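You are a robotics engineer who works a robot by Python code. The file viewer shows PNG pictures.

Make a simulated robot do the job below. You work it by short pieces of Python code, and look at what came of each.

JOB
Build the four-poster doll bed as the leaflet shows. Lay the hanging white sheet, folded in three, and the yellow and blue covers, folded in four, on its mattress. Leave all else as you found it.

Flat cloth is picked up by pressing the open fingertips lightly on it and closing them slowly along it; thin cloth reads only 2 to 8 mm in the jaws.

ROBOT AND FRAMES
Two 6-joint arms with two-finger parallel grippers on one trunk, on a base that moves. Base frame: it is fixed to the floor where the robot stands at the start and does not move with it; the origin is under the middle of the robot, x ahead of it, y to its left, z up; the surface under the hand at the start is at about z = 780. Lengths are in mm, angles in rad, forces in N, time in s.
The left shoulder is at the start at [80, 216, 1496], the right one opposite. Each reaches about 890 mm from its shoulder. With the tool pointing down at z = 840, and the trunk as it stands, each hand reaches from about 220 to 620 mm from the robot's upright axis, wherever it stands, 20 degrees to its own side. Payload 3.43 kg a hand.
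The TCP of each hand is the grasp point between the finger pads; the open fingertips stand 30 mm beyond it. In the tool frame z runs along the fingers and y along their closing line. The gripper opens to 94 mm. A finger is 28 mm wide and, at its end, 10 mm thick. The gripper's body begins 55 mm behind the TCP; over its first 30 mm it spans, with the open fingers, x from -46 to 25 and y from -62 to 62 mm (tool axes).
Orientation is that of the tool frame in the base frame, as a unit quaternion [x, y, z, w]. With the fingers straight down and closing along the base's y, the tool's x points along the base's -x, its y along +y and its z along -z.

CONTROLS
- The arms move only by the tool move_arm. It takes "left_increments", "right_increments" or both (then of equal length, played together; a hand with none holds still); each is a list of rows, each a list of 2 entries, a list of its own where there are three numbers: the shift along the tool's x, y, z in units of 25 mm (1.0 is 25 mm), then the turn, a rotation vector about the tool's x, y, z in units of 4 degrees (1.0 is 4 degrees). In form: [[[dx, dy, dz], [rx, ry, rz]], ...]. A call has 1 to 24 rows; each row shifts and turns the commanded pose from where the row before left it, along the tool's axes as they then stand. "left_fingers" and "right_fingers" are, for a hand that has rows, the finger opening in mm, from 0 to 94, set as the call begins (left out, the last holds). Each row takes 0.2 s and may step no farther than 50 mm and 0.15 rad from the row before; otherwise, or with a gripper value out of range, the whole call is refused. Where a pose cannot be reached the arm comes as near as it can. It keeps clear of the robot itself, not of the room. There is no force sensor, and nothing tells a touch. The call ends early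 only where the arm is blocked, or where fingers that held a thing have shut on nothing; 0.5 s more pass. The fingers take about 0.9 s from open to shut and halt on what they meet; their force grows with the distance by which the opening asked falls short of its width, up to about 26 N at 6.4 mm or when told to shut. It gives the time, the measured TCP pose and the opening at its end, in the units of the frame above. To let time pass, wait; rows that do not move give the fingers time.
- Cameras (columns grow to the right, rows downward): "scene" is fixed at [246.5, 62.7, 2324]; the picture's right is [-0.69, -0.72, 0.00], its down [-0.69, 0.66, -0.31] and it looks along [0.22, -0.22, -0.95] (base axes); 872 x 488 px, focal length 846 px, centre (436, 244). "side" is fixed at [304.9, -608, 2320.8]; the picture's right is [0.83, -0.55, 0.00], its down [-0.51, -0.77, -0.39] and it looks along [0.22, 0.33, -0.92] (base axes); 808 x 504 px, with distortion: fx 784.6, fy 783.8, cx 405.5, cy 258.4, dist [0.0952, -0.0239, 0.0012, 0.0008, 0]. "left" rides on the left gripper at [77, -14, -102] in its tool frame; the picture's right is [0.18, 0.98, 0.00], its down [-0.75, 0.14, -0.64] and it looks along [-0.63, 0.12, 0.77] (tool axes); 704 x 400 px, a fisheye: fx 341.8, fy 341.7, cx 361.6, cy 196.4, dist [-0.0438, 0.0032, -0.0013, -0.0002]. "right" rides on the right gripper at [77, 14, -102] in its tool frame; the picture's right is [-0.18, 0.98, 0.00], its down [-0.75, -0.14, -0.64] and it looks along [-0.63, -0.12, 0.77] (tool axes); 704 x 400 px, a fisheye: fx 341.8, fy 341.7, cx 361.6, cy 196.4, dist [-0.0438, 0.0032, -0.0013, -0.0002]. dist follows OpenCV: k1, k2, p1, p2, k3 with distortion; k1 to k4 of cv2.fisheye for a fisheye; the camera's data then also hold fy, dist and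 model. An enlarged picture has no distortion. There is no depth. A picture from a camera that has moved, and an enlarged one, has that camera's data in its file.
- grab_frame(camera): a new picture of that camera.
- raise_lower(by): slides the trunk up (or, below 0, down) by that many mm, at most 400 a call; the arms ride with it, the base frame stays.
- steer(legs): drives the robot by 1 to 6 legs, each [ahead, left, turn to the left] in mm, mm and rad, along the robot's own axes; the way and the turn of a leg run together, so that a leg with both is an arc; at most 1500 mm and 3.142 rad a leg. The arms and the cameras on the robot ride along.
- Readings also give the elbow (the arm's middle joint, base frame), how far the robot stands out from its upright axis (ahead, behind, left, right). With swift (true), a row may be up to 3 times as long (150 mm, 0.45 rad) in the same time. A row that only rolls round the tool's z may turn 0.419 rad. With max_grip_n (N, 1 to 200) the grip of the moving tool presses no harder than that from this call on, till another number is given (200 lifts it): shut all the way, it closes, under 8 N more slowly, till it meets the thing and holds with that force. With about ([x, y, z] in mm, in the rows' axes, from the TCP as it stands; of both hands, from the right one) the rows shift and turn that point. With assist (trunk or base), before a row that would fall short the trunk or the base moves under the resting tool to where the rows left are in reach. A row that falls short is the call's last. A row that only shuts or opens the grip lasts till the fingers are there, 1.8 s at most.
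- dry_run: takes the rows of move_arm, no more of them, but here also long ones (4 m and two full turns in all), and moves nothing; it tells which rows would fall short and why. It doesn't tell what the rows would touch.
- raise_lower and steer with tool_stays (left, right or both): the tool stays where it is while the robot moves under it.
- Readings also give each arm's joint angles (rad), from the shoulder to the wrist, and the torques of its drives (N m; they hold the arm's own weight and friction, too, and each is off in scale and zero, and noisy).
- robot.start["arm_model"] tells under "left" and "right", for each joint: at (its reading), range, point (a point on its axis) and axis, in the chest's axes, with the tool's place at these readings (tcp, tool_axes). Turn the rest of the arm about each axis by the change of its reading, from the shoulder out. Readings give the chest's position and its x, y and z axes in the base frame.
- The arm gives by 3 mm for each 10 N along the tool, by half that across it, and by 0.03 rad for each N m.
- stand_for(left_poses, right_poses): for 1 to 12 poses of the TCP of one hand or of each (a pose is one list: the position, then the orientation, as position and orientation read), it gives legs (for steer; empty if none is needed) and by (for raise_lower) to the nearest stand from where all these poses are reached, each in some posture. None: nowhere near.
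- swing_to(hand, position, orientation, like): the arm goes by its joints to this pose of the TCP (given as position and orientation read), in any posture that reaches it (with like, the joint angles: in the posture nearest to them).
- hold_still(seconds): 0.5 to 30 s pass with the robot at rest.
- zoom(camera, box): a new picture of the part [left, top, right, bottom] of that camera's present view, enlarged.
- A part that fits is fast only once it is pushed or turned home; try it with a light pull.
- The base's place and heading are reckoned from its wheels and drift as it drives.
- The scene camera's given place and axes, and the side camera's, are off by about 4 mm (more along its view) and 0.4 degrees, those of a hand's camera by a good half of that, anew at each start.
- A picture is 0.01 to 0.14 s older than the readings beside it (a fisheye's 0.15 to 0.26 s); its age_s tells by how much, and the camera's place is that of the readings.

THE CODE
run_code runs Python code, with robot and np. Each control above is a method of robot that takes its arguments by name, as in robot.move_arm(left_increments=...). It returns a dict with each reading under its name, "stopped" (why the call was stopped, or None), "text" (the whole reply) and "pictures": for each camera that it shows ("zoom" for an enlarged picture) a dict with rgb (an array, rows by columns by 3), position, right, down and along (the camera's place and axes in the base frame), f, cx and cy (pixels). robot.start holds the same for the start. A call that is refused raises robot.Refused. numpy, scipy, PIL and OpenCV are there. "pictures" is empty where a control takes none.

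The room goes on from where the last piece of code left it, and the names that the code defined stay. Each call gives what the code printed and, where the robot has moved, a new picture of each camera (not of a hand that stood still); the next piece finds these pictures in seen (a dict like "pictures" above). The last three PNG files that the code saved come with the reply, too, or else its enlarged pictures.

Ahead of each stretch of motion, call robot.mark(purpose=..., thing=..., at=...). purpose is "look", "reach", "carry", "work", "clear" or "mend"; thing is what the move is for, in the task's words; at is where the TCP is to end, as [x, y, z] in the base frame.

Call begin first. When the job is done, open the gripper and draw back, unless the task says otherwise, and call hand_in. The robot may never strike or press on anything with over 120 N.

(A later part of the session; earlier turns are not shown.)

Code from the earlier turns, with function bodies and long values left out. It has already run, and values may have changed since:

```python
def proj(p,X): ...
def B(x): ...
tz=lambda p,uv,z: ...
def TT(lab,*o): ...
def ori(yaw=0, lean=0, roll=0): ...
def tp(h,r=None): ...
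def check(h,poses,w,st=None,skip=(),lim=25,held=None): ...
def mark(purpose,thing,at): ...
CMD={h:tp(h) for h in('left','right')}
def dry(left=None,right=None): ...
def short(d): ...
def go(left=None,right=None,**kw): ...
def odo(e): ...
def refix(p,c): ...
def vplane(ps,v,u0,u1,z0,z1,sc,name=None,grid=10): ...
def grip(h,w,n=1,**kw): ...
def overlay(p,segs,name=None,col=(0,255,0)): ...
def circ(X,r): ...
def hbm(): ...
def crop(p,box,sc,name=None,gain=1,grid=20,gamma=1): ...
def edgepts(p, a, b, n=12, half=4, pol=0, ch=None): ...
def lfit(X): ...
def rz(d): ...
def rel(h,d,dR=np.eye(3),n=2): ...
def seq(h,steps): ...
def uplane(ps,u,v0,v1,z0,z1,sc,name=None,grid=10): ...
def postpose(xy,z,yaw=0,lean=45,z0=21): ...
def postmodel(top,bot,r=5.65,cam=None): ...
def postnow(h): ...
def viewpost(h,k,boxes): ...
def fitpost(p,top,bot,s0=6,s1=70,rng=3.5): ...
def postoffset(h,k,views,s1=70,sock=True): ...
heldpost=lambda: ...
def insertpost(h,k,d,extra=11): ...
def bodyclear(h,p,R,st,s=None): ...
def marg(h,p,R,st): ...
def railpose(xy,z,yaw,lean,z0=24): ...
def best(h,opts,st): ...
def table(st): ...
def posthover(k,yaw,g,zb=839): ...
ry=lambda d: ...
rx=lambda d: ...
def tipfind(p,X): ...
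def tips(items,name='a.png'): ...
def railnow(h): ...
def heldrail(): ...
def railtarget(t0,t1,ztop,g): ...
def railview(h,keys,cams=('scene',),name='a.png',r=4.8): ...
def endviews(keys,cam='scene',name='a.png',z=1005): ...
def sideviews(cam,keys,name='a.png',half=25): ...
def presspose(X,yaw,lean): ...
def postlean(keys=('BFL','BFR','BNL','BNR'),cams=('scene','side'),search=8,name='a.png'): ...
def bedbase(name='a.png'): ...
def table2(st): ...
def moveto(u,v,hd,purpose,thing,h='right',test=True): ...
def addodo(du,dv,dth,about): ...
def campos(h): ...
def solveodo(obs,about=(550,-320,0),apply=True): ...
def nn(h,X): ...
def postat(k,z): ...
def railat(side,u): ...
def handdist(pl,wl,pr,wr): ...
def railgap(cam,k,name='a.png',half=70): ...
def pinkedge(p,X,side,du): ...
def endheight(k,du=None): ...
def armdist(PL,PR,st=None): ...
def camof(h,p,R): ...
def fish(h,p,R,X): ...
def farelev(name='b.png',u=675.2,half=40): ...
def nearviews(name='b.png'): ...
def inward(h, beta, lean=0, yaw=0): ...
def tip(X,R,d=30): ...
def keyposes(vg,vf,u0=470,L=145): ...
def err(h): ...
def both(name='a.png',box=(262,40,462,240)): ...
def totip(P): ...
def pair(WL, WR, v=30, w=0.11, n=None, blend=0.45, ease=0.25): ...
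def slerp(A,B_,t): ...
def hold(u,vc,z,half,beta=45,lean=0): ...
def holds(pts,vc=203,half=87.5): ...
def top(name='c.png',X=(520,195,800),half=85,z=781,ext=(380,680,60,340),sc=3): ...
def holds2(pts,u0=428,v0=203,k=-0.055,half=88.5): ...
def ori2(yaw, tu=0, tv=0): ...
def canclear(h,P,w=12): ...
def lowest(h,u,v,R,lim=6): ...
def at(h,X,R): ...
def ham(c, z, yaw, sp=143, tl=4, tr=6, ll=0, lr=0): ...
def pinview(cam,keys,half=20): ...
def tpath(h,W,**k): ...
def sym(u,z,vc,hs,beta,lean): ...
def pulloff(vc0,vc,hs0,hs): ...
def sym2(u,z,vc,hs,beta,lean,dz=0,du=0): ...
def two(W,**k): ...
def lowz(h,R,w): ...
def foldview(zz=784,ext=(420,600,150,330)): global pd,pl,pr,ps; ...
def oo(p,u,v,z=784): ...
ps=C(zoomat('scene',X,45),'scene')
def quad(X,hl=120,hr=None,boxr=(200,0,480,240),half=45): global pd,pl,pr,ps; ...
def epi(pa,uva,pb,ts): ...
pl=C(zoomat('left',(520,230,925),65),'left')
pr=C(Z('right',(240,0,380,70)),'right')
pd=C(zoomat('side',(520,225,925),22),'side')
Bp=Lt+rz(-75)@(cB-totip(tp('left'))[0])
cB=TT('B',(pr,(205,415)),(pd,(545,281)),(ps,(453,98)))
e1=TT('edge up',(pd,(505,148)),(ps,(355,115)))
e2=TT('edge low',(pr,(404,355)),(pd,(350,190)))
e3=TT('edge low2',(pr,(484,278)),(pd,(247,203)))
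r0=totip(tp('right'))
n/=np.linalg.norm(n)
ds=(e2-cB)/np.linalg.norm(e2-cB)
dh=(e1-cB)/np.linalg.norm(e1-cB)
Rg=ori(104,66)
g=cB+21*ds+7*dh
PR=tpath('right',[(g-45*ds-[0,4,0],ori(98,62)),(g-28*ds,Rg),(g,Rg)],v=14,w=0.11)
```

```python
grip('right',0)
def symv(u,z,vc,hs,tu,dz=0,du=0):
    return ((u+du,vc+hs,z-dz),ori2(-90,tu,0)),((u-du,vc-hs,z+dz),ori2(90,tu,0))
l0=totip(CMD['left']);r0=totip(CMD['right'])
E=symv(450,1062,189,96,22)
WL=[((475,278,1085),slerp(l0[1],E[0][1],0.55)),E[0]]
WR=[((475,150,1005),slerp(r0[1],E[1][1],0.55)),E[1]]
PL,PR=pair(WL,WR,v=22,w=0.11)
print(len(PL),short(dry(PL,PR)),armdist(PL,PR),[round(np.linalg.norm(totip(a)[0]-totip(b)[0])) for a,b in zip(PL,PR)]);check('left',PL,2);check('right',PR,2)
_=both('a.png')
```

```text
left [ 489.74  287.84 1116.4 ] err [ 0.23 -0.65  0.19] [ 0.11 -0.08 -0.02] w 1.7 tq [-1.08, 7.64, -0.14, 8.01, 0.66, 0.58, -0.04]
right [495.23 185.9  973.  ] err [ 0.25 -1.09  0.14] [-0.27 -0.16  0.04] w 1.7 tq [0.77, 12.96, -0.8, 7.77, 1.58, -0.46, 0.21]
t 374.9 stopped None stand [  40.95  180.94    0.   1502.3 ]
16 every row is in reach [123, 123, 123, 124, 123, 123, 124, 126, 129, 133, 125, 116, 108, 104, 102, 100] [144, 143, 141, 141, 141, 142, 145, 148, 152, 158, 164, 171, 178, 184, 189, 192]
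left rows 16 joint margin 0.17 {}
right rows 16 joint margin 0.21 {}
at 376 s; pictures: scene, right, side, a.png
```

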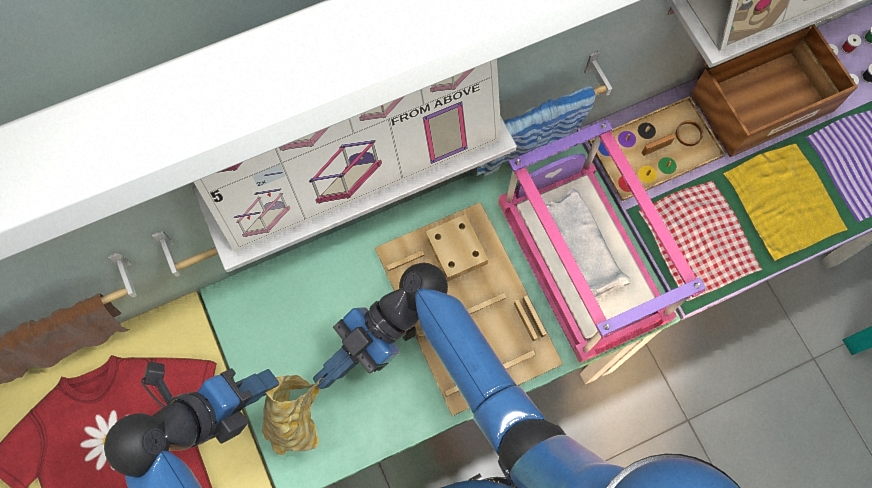

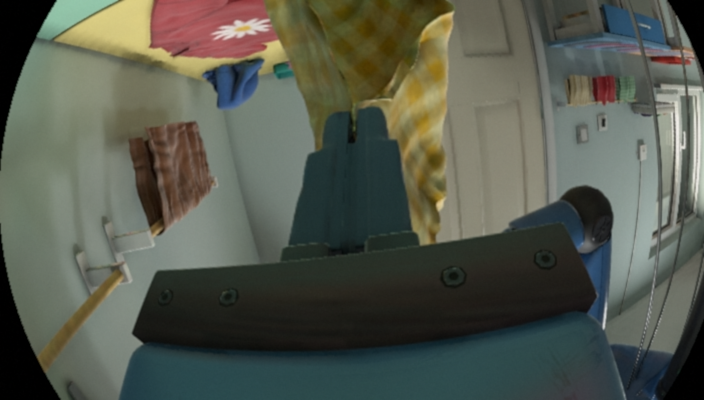

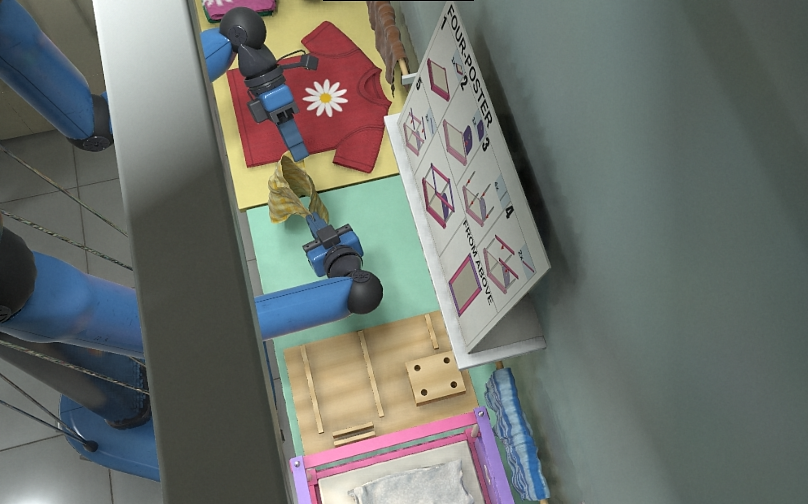

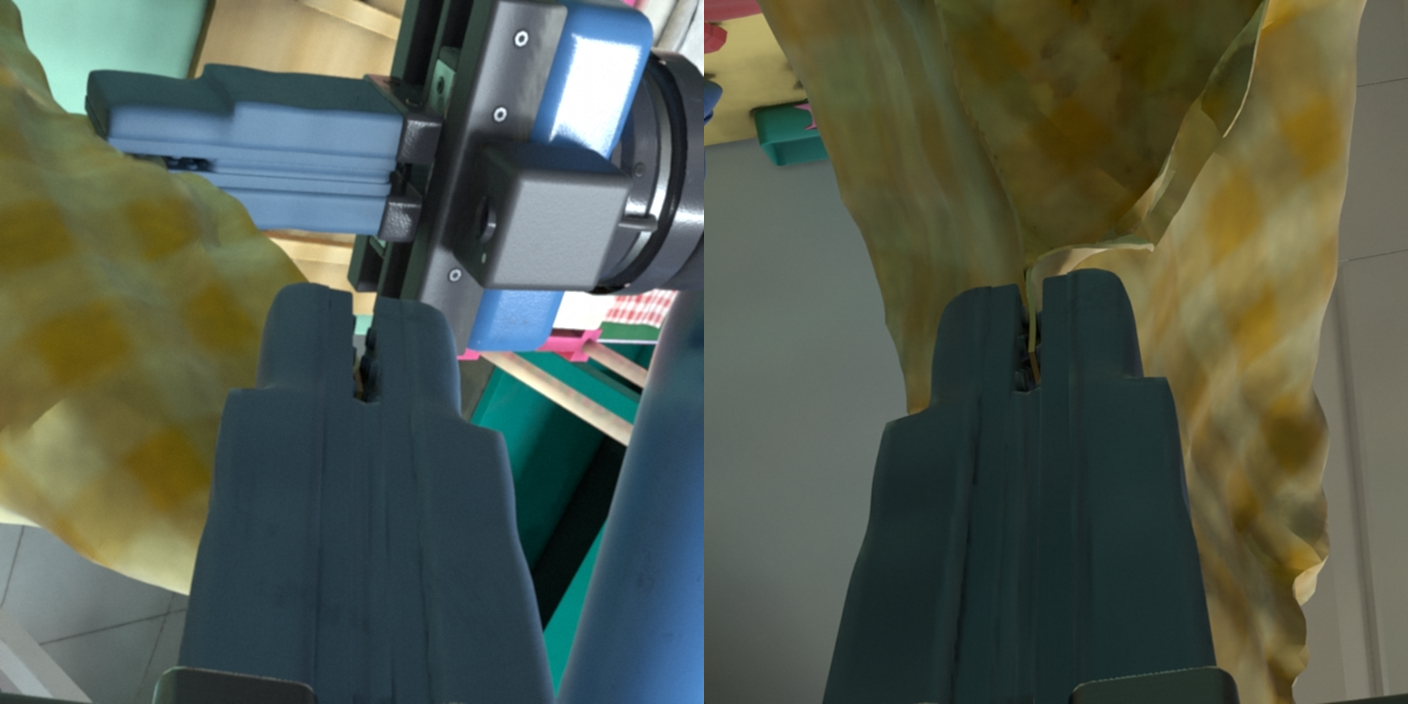

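```python
E=symv(450,1062,189,93,22)
WL=[((475,276,1085),slerp(l0[1],E[0][1],0.55)),E[0]]
WR=[((475,152,1005),slerp(r0[1],E[1][1],0.55)),E[1]]
PL,PR=pair(WL,WR,v=22,w=0.11)
mark('mend','yellow cover',(440,189,1090))
go(PL,PR)
```

```text
left [ 438.84  281.43 1090.3 ] err [ 0.08 -0.57  0.48] [ 0.1  -0.06 -0.28] w 1.7 tq [-0.87, 5.01, -0.11, 7.78, -0.21, 0.66, 0.02]
right [ 438.47   95.04 1090.1 ] err [-0.29 -0.96  0.28] [ 0.08 -0.12  0.3 ] w 1.7 tq [0.77, 6.24, -0.82, 8.21, 0.08, 0.28, 0.17]
t 379.7 stopped None stand [  40.69  180.75    0.   1502.3 ]
at 380 s; pictures: scene, right, left, side
```

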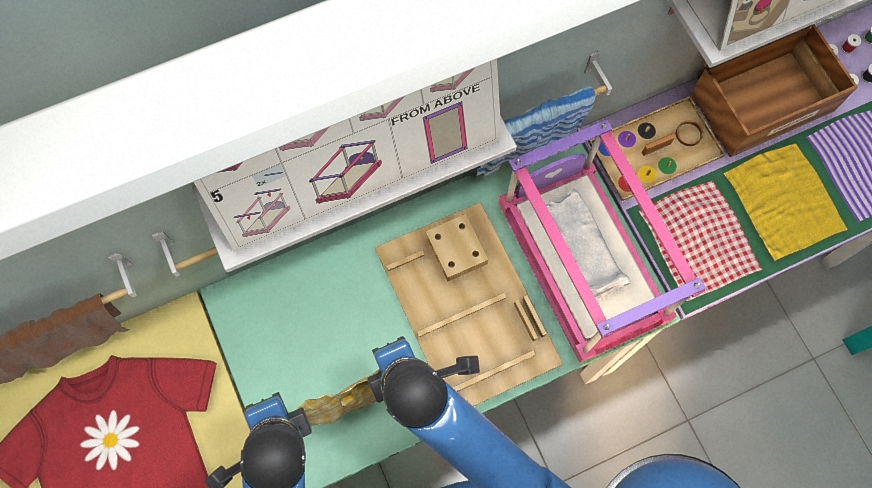

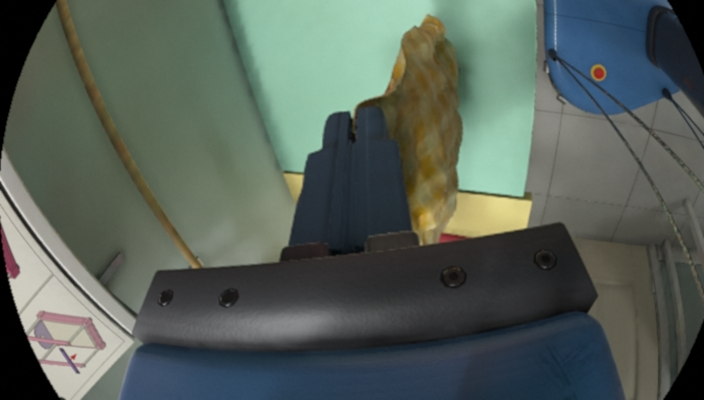

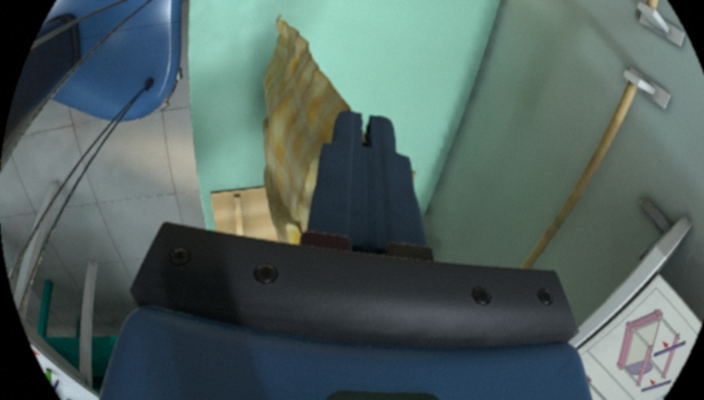

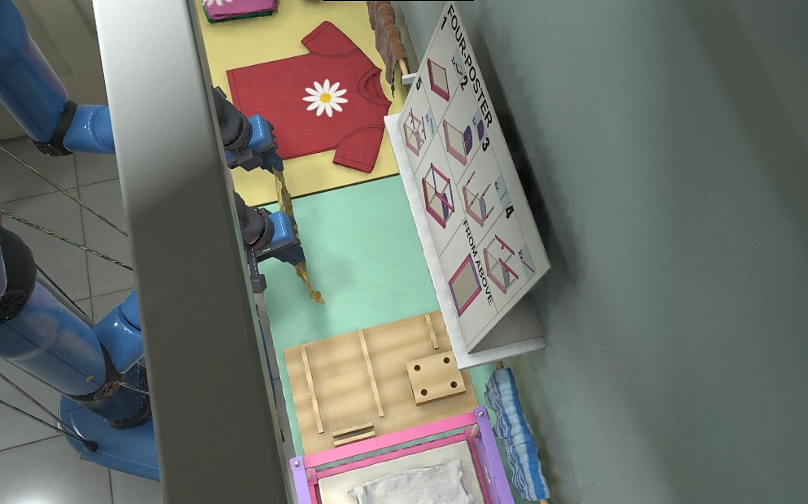

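```python
for i in range(10): robot.grab_frame(camera='scene')
quad((465,189,900),150,150,half=70)
```

```text
at 381 s; pictures: a.png
```

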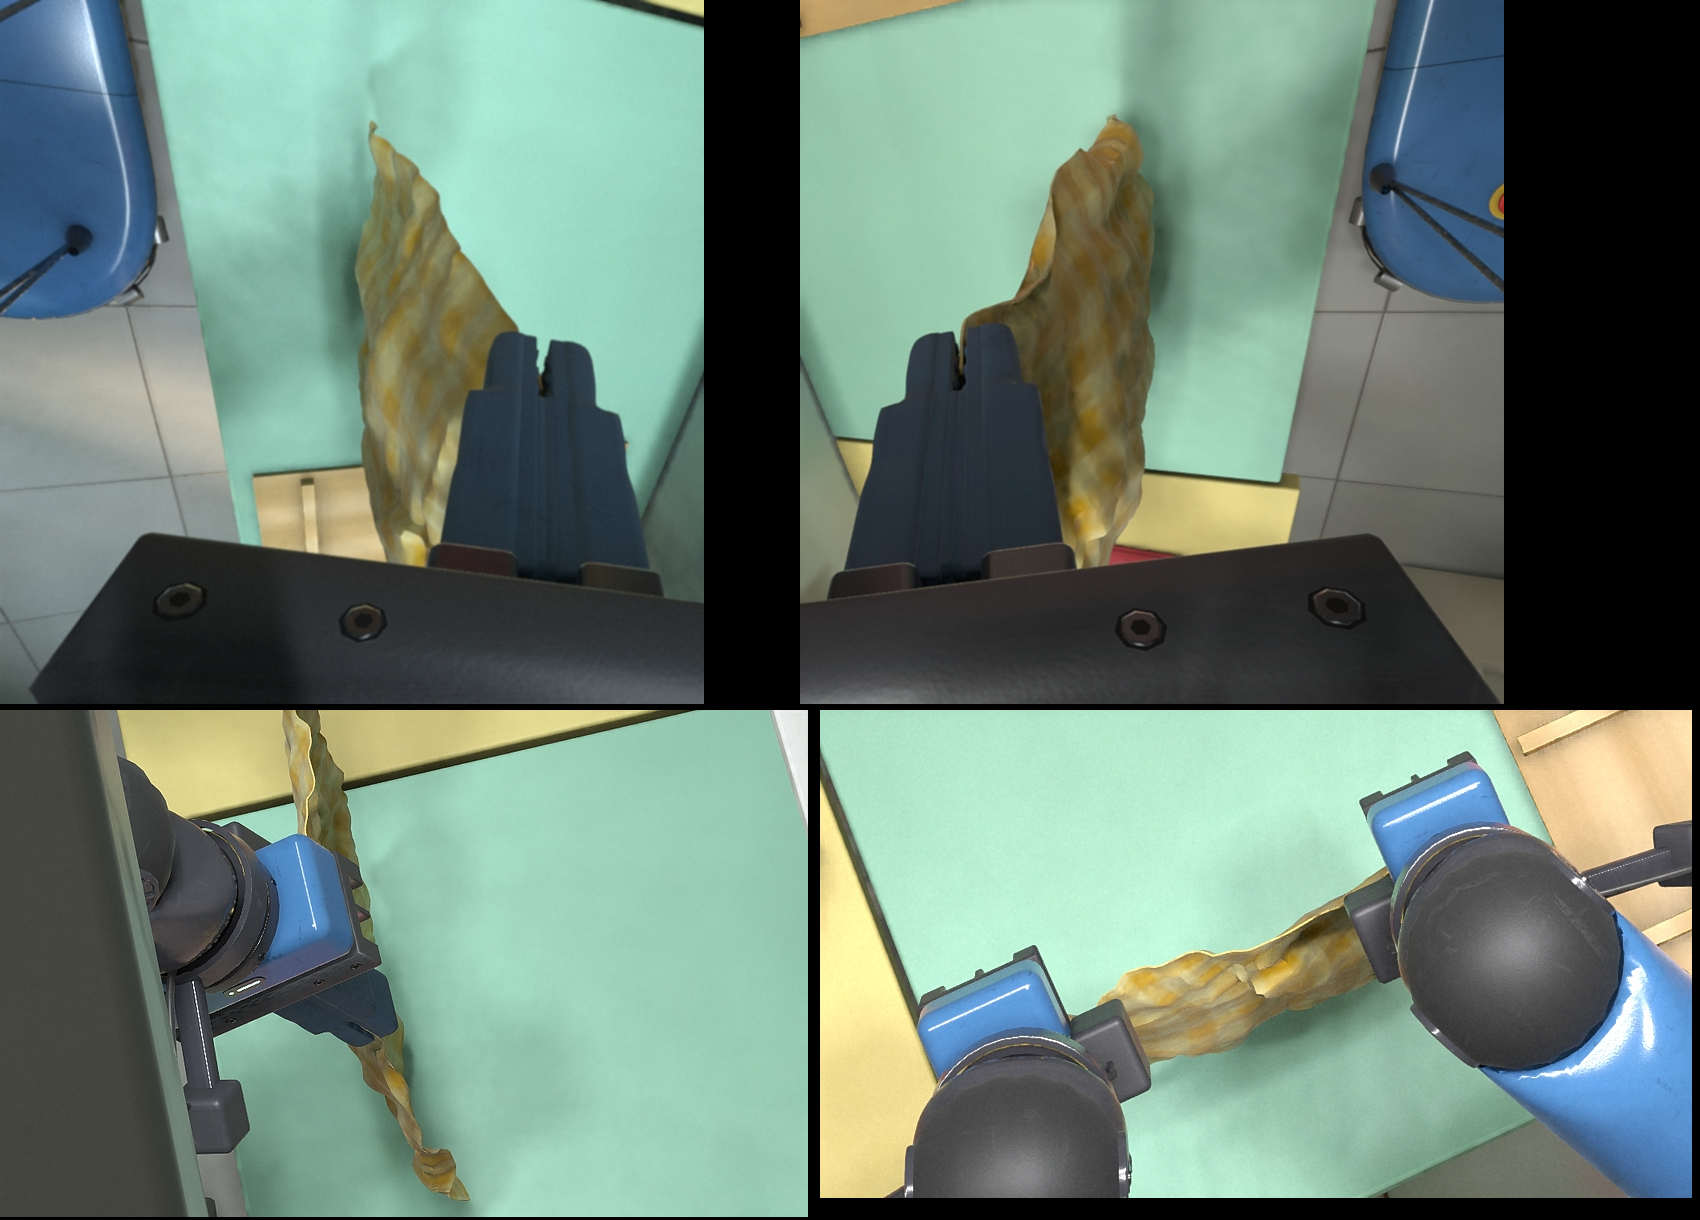

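```python
LR=TT('LR',(pr,(313,115)),(pd,(470,490)))
for z in (815,825,835): print(tz(pl,(372,122),z),tz(pl,(357,275),z))
```

```text
LR [468.5   88.05 814.96] [-1.3  2.  -0.9  1.9]
[[454.48 288.72 815.  ]] [[446.44 205.37 815.  ]]
[[452.69 290.57 825.  ]] [[444.87 209.52 825.  ]]
[[450.9  292.43 835.  ]] [[443.3  213.67 835.  ]]
at 381 s; pictures: none, as the robot has not moved
```

```python
PL,PR=two([symv(428,1036,189,96,22),symv(456,1015,189,96.5,22),symv(505,978,189,96.5,22)],v=17,blend=0.35)
mark('work','yellow cover',(545,189,935))
go(PL,PR)
ps,pd=top('c.png',X=(490,190,820),half=75,ext=(380,620,50,330),sc=3)
```

```text
10 95
left rows 10 joint margin 0.23 {}
right rows 10 joint margin 0.22 {}
left [ 493.73  284.75 1006.2 ] err [-0.03 -0.75  0.38] [ 0.11 -0.12  0.15] w 1.7 tq [-0.66, 6.38, -0.23, 8.34, -0.26, 0.61, 0.07]
right [ 494.41   91.44 1005.6 ] err [ 0.65 -1.06 -0.22] [ 0.24 -0.1   0.33] w 1.7 tq [0.88, 7.34, -0.82, 9.31, -0.04, 0.42, 0.23]
t 383.1 stopped None stand [  40.85  180.91    0.   1502.3 ]
at 383 s; pictures: scene, right, left, side, c.png
```

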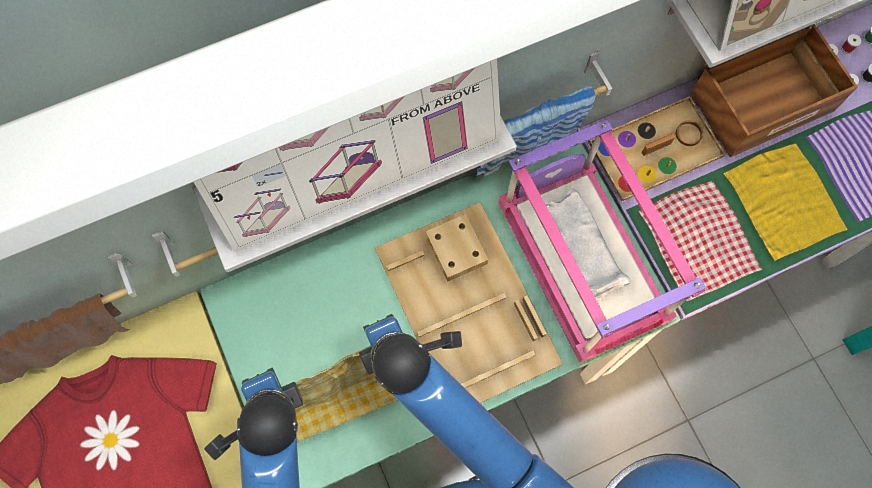

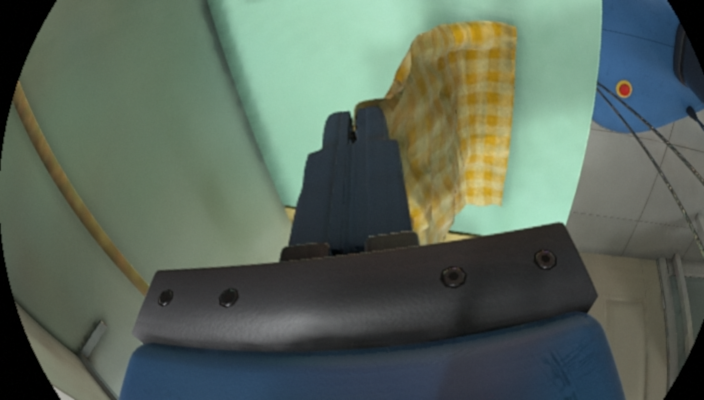

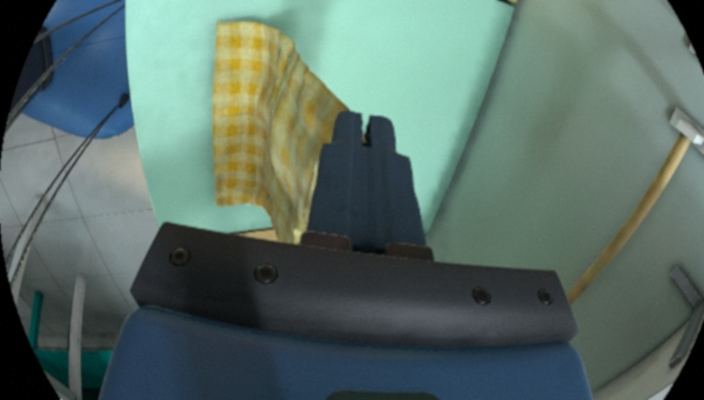

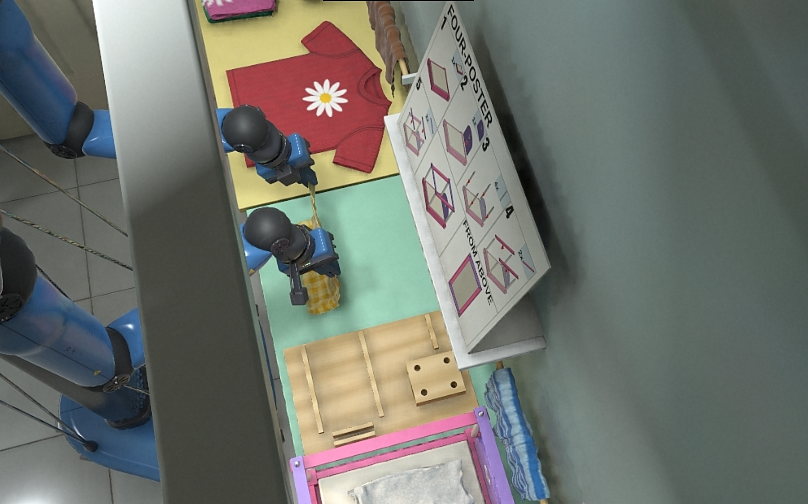

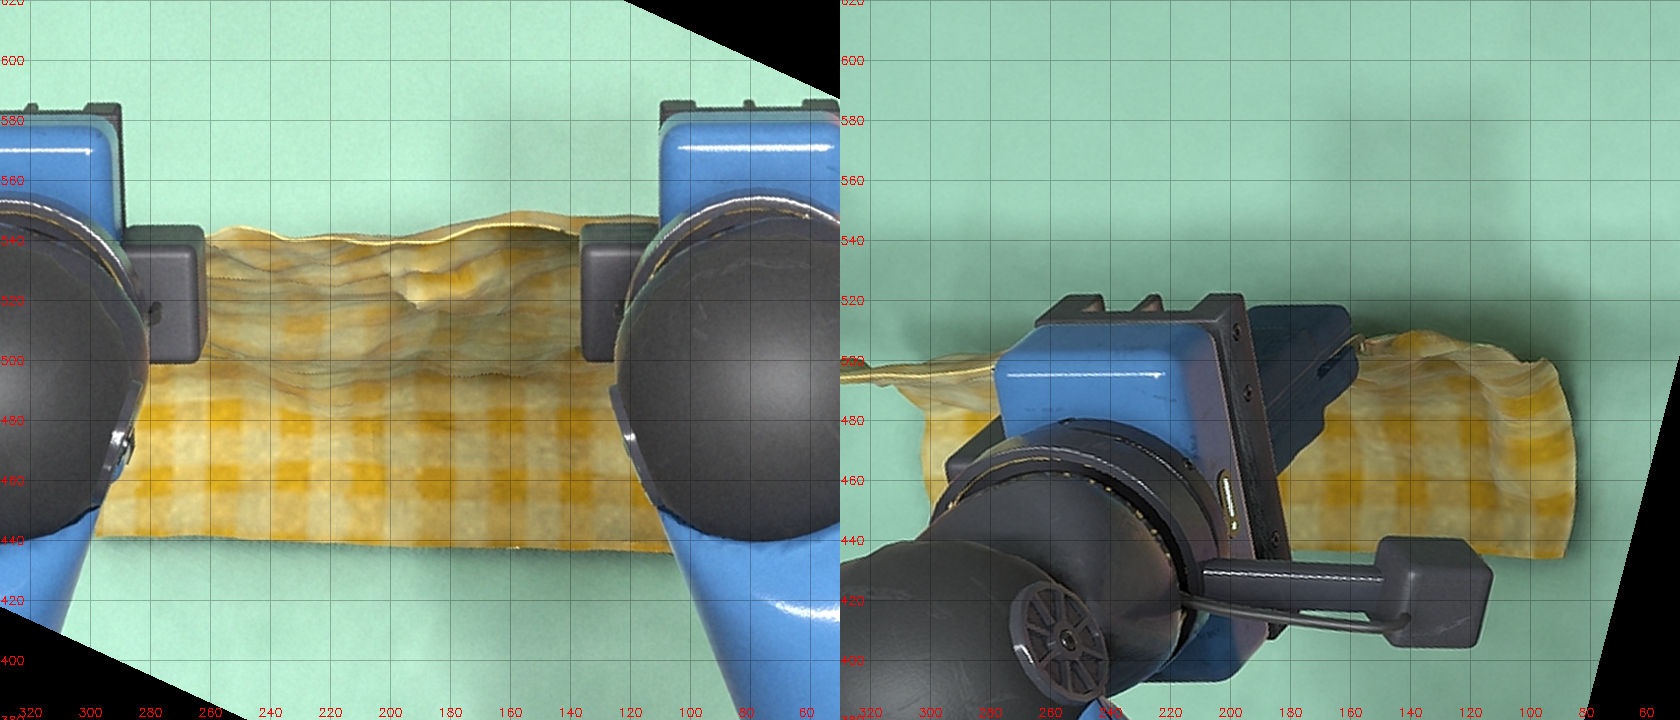

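```python
PL1,PR1=two([symv(535,945,191,96.5,22,0,2),symv(566,909,191,96.5,22,0,3)],v=17)
sv=dict(CMD);CMD['left'],CMD['right']=PL1[-1],PR1[-1]
PL2,PR2=two([symv(530,890,192,96.5,28,0,3),symv(495,860,193,97,36,0,3),symv(470,824,194,97,45,0,3)],v=16)
CMD.update(sv)
go(PL1+PL2,PR1+PR2)
ps,pd=top('c.png',X=(500,190,800),half=75,ext=(400,620,50,330),sc=3)
```

```text
7 101
left rows 7 joint margin 0.52 {}
right rows 7 joint margin 0.51 {}
11 101
left rows 11 joint margin 0.20 {}
right rows 11 joint margin 0.27 {}
left [451.13 290.08 845.4 ] err [-0.66 -0.92  0.19] [0.13 0.31 0.02] w 1.7 tq [-0.9, 2.76, -0.47, 8.19, -0.49, 0.61, 0.02]
right [447.92  95.79 845.9 ] err [ 2.13 -1.21  0.69] [-0.02 -0.34  0.  ] w 1.7 tq [1.04, 2.37, -0.85, 8.36, -0.38, 0.22, 0.2]
t 388.2 stopped None stand [  40.95  180.94    0.   1502.3 ]
at 388 s; pictures: scene, right, left, side, c.png
```

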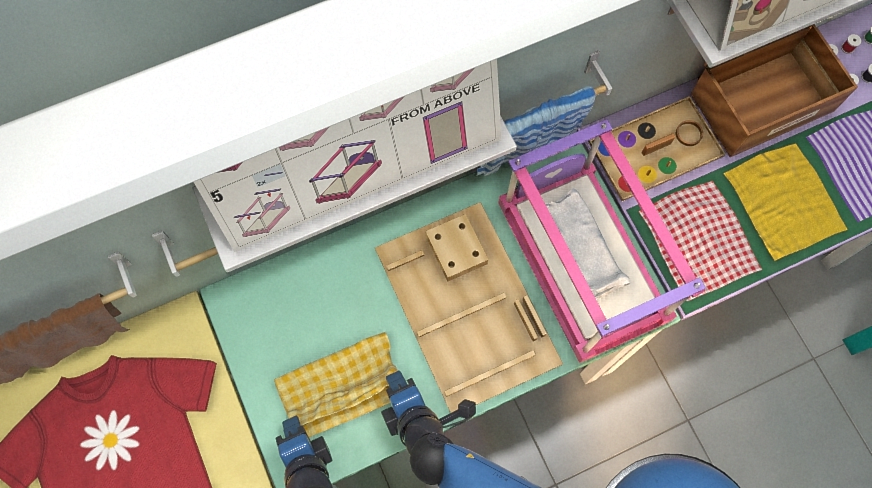

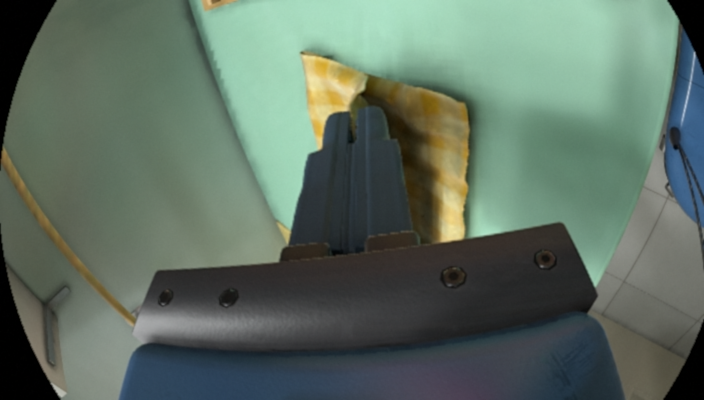

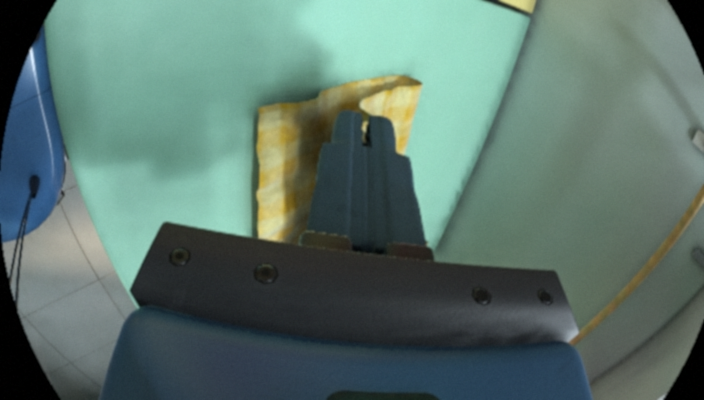

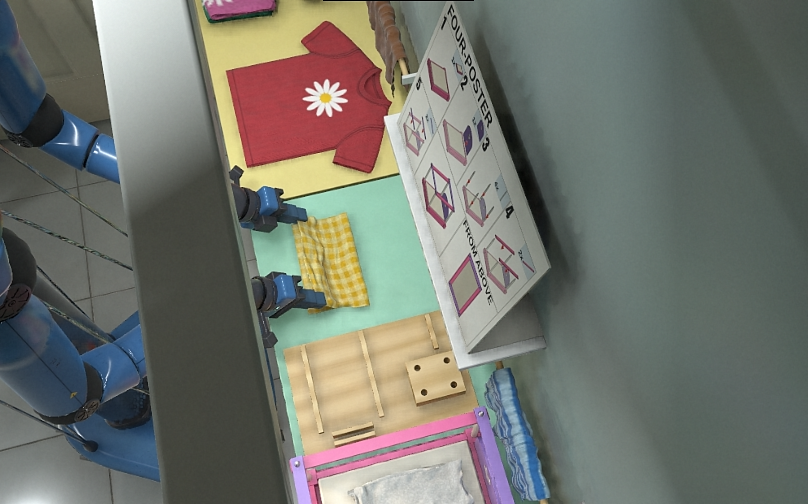

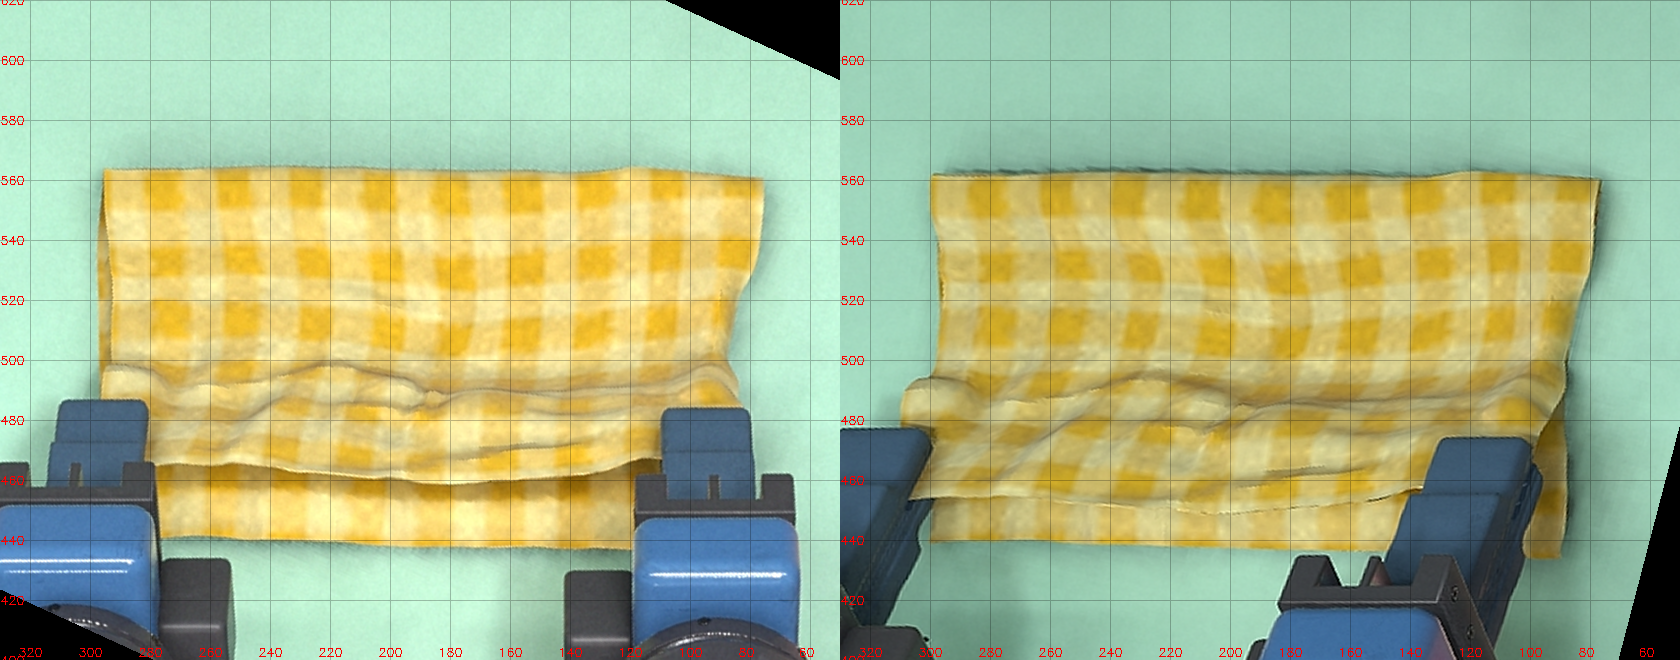

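```python
PL,PR=two([symv(458,810,193,97.5,50,0,3),symv(452,802,193,97.5,52,0,3)],v=10)
go(PL,PR)
ps,pd=top('c.png',X=(500,190,800),half=75,z=784,ext=(400,620,50,330),sc=3)
```

```text
4 102
left rows 4 joint margin 0.17 {'finger/table': (12.5, 3)}
right rows 4 joint margin 0.26 {'finger/table': (12.5, 3)}
left [431.37 289.26 820.6 ] err [ 0.01 -1.24  0.13] [-0.07 -0.    0.12] w 1.7 tq [-0.55, 1.68, -0.29, 8.08, -0.47, 0.19, -0.04]
right [427.12  94.61 820.6 ] err [ 1.76 -0.89  0.13] [-0.02 -0.11  0.22] w 1.7 tq [1.11, 2.67, -0.66, 7.52, -0.38, -0.25, 0.17]
t 389.4 stopped None stand [  40.88  180.82    0.   1502.3 ]
at 389 s; pictures: scene, right, left, side, c.png
```

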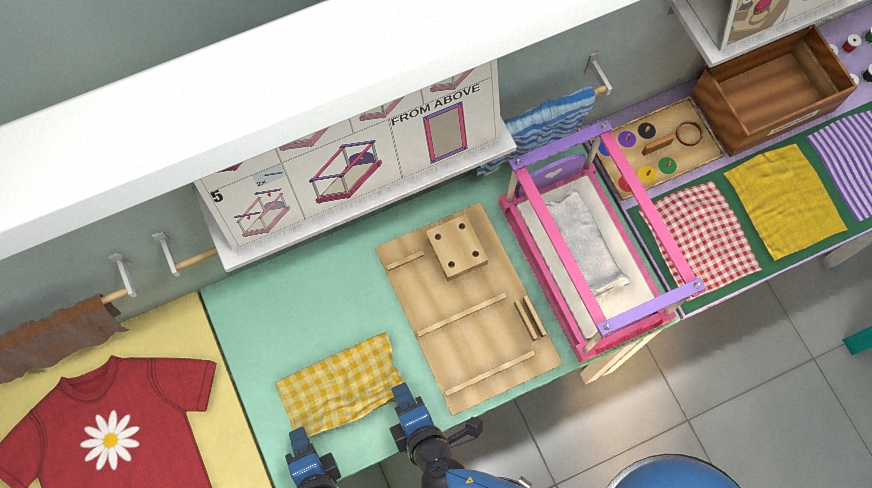

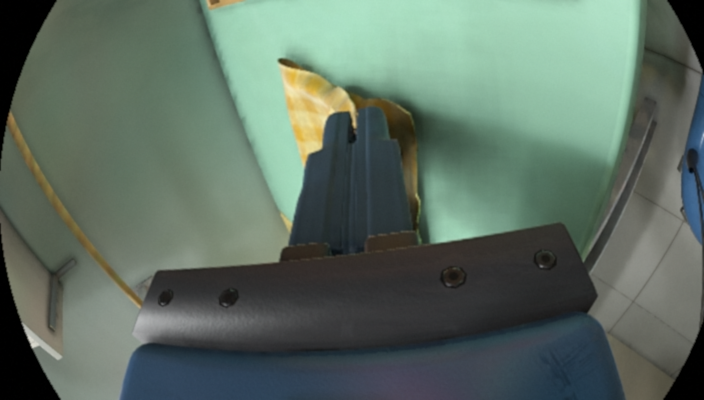

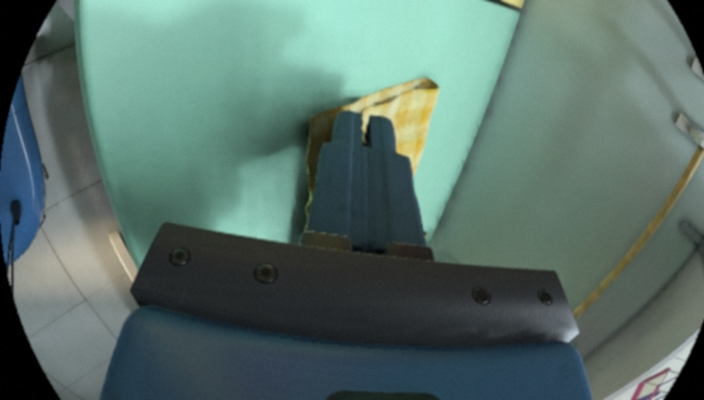

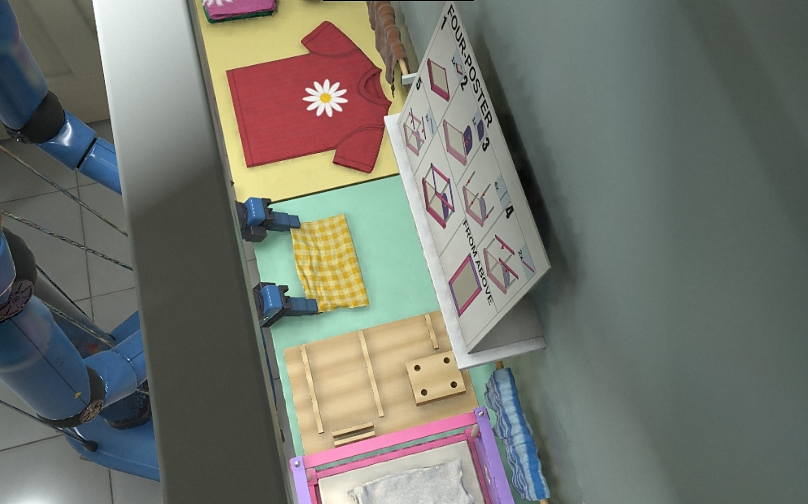

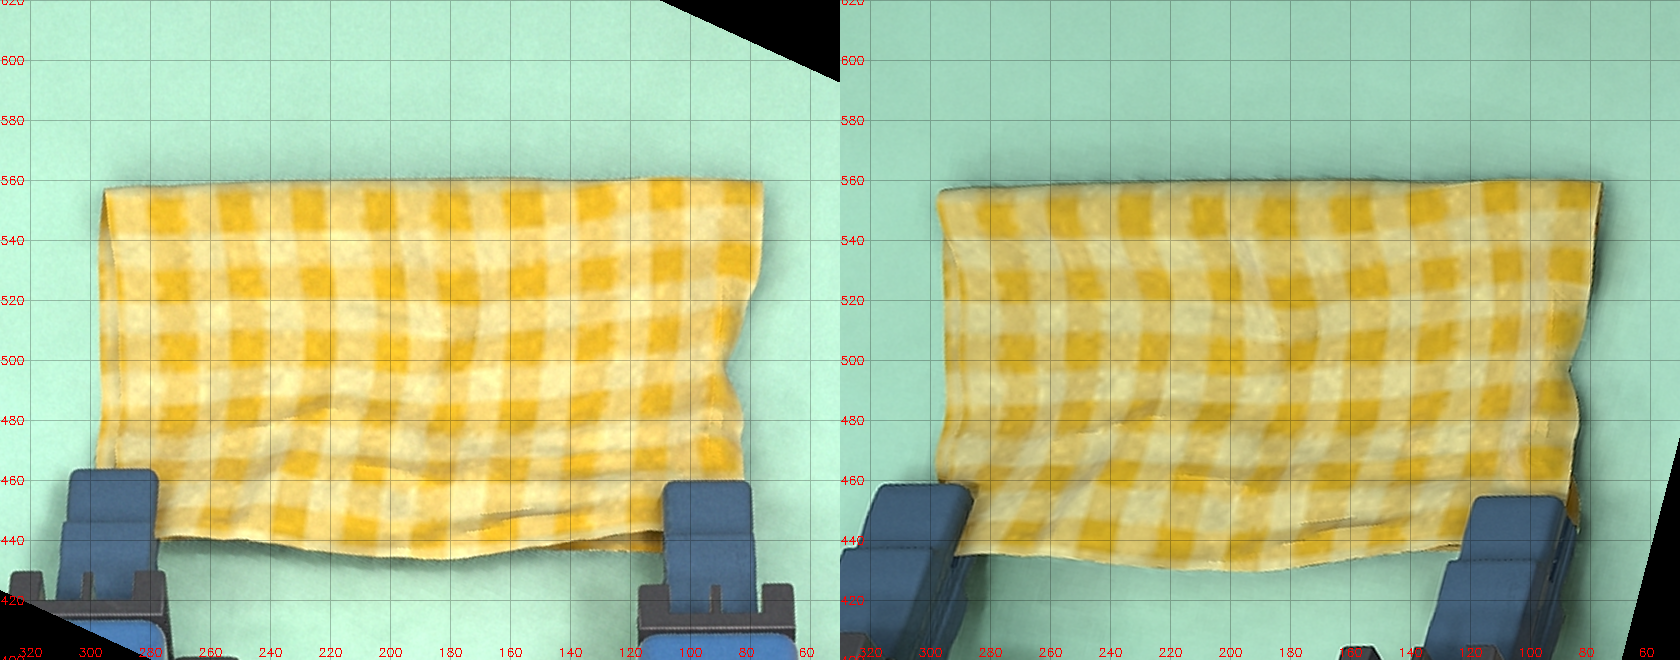

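```python
PL1,PR1=two([symv(485,852,193,97,38,0,3),symv(535,893,192,96.5,26,0,2),symv(571,901,191,96.5,22,0,1)],v=22)
sv=dict(CMD);CMD['left'],CMD['right']=PL1[-1],PR1[-1]
PL2,PR2=two([symv(533,882,192,96.5,28,0,1),symv(497,853,193,97,36,0,1),symv(472,822,193,97.5,45,0,1)],v=17)
CMD.update(sv)
mark('mend','yellow cover',(450,193,845))
go(PL1+PL2,PR1+PR2)
ps,pd=top('c.png',X=(500,190,800),half=75,z=784,ext=(400,620,50,330),sc=3)
```

```text
10 101
left rows 10 joint margin 0.17 {'finger/table': (18.9, 0)}
right rows 10 joint margin 0.26 {'finger/table': (18.9, 0)}
10 101
left rows 10 joint margin 0.19 {}
right rows 10 joint margin 0.26 {}
left [450.65 289.92 842.6 ] err [-1.13 -0.58 -0.61] [-0.08  0.01  0.01] w 1.7 tq [-0.62, 2.93, -0.21, 8.21, -0.53, 0.67, 0.01]
right [451.5   94.24 843.7 ] err [ 1.71 -1.26  0.49] [-0.17 -0.11  0.04] w 1.7 tq [1.37, 3.82, -0.79, 8.34, -0.26, 0.2, 0.16]
t 393.9 stopped None stand [  40.92  180.72    0.   1502.3 ]
at 394 s; pictures: scene, right, left, side, c.png
```

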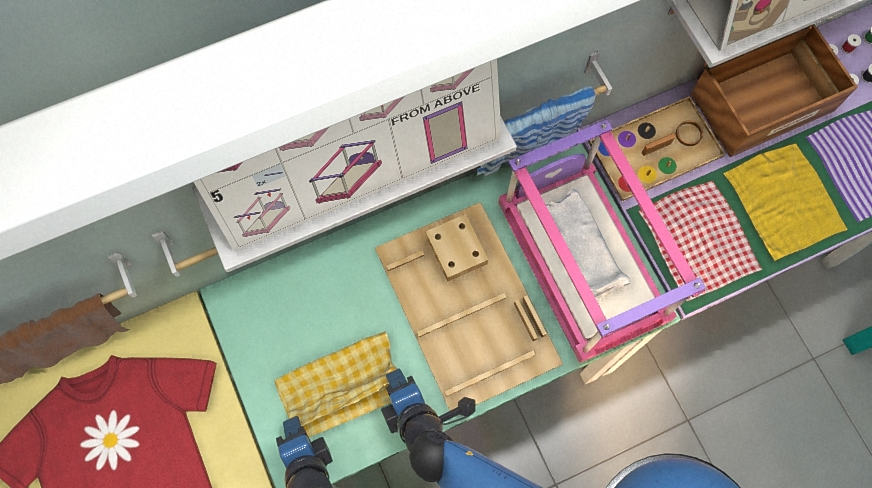

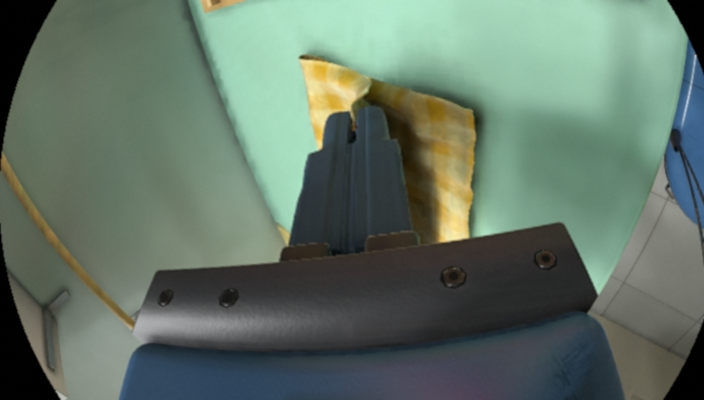

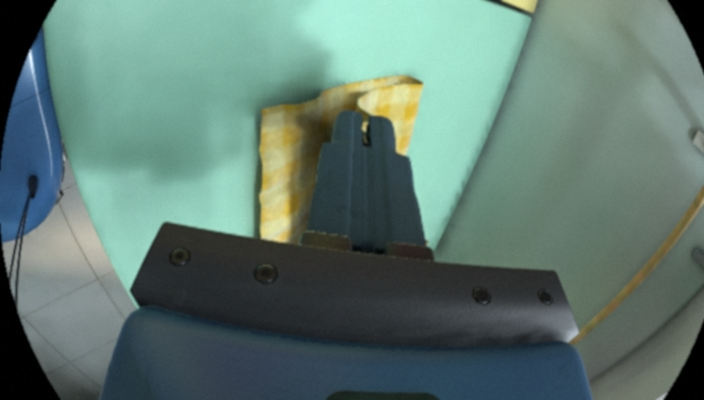

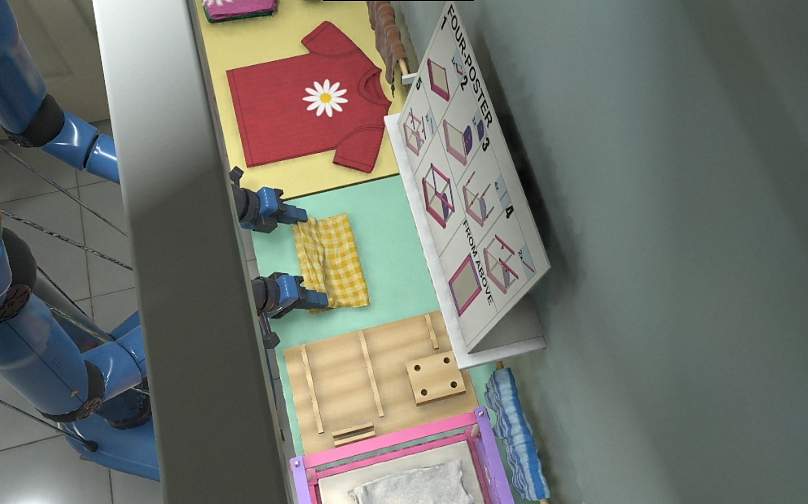

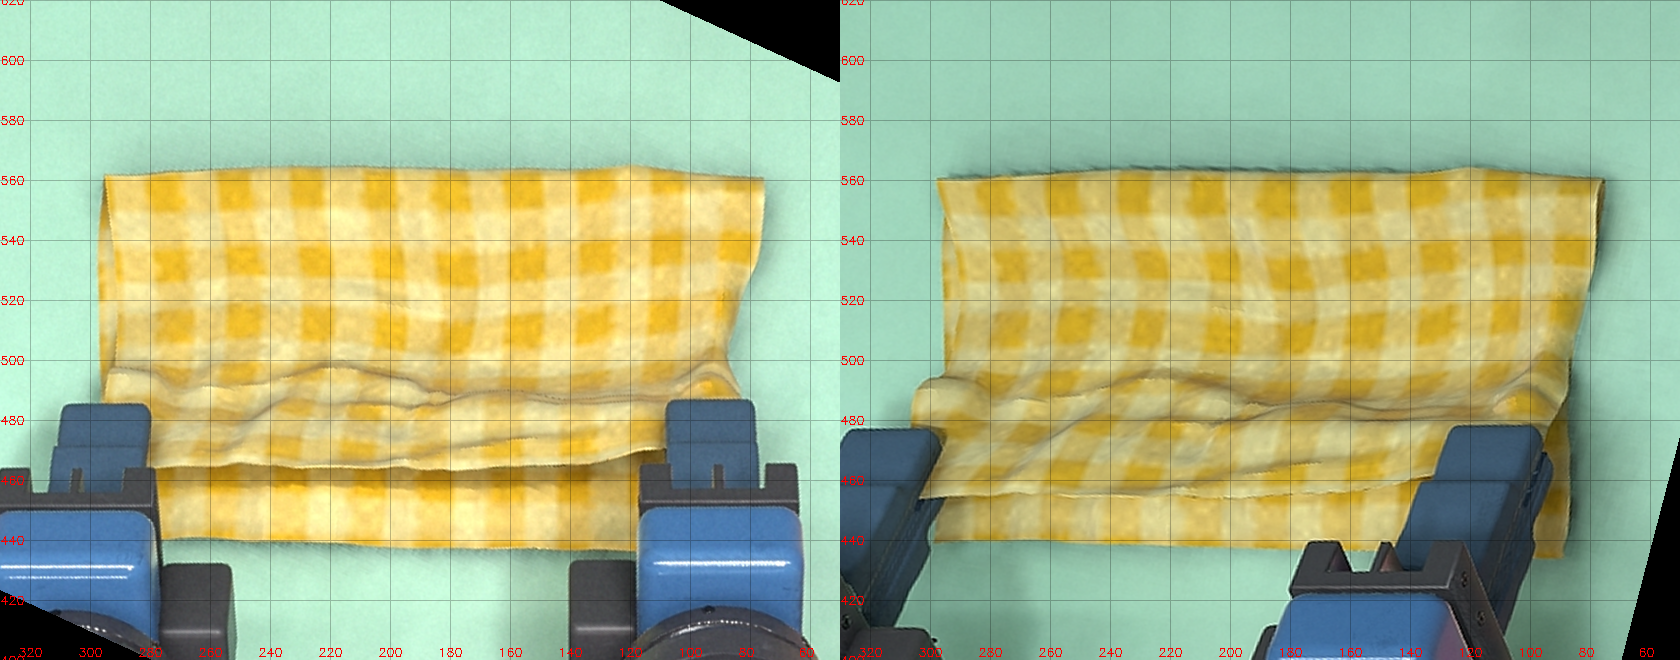

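```python
PL,PR=two([symv(462,810,193,97.5,50,0,2),symv(456,802,193,97.5,52,0,2)],v=10)
mark('work','yellow cover',(432,193,820))
go(PL,PR,quiet=True)
l0,r0=totip(CMD['left']),totip(CMD['right'])
WL=[(l0[0]+[-30,0,3],l0[1]),(l0[0]+[-30,20,50],ori2(-70,35,0))]
WR=[(r0[0]+[-30,0,3],r0[1]),(r0[0]+[-25,-15,50],ori2(62,30,0))]
PL,PR=pair(WL,WR,v=18,w=0.12)
PL=[CMD['left']]*3+PL;PR=[CMD['right']]*3+PR
check('left',PL,14);check('right',PR,14)
mark('clear','yellow cover',PL[-1][0])
go(PL,PR,lf=14,rf=14)
ps,pd=top('c.png',X=(500,190,800),half=75,z=784,ext=(400,620,50,330),sc=3)
```

```text
4 103
left rows 4 joint margin 0.16 {'finger/table': (12.5, 3)}
right rows 4 joint margin 0.25 {'finger/table': (12.5, 3)}
left rows 11 joint margin 0.18 {'finger/table': (8.6, 0)}
right rows 11 joint margin 0.26 {'finger/table': (8.6, 0)}
left [410.14 309.46 877.  ] err [-0.65 -1.04  0.43] [ 0.02 -0.   -0.27] w 13.9 tq [-1.54, 0.37, -0.34, 8.02, -0.38, 0.79, 0.06]
right [415.22  78.81 878.3 ] err [ 1.22 -1.69  0.32] [ 0.01 -0.37  0.1 ] w 13.9 tq [1.42, 1.55, -0.8, 8.96, -0.03, 0.37, 0.15]
t 398.5 stopped None stand [  40.66  180.85    0.   1502.3 ]
at 398 s; pictures: scene, right, left, side, c.png
```

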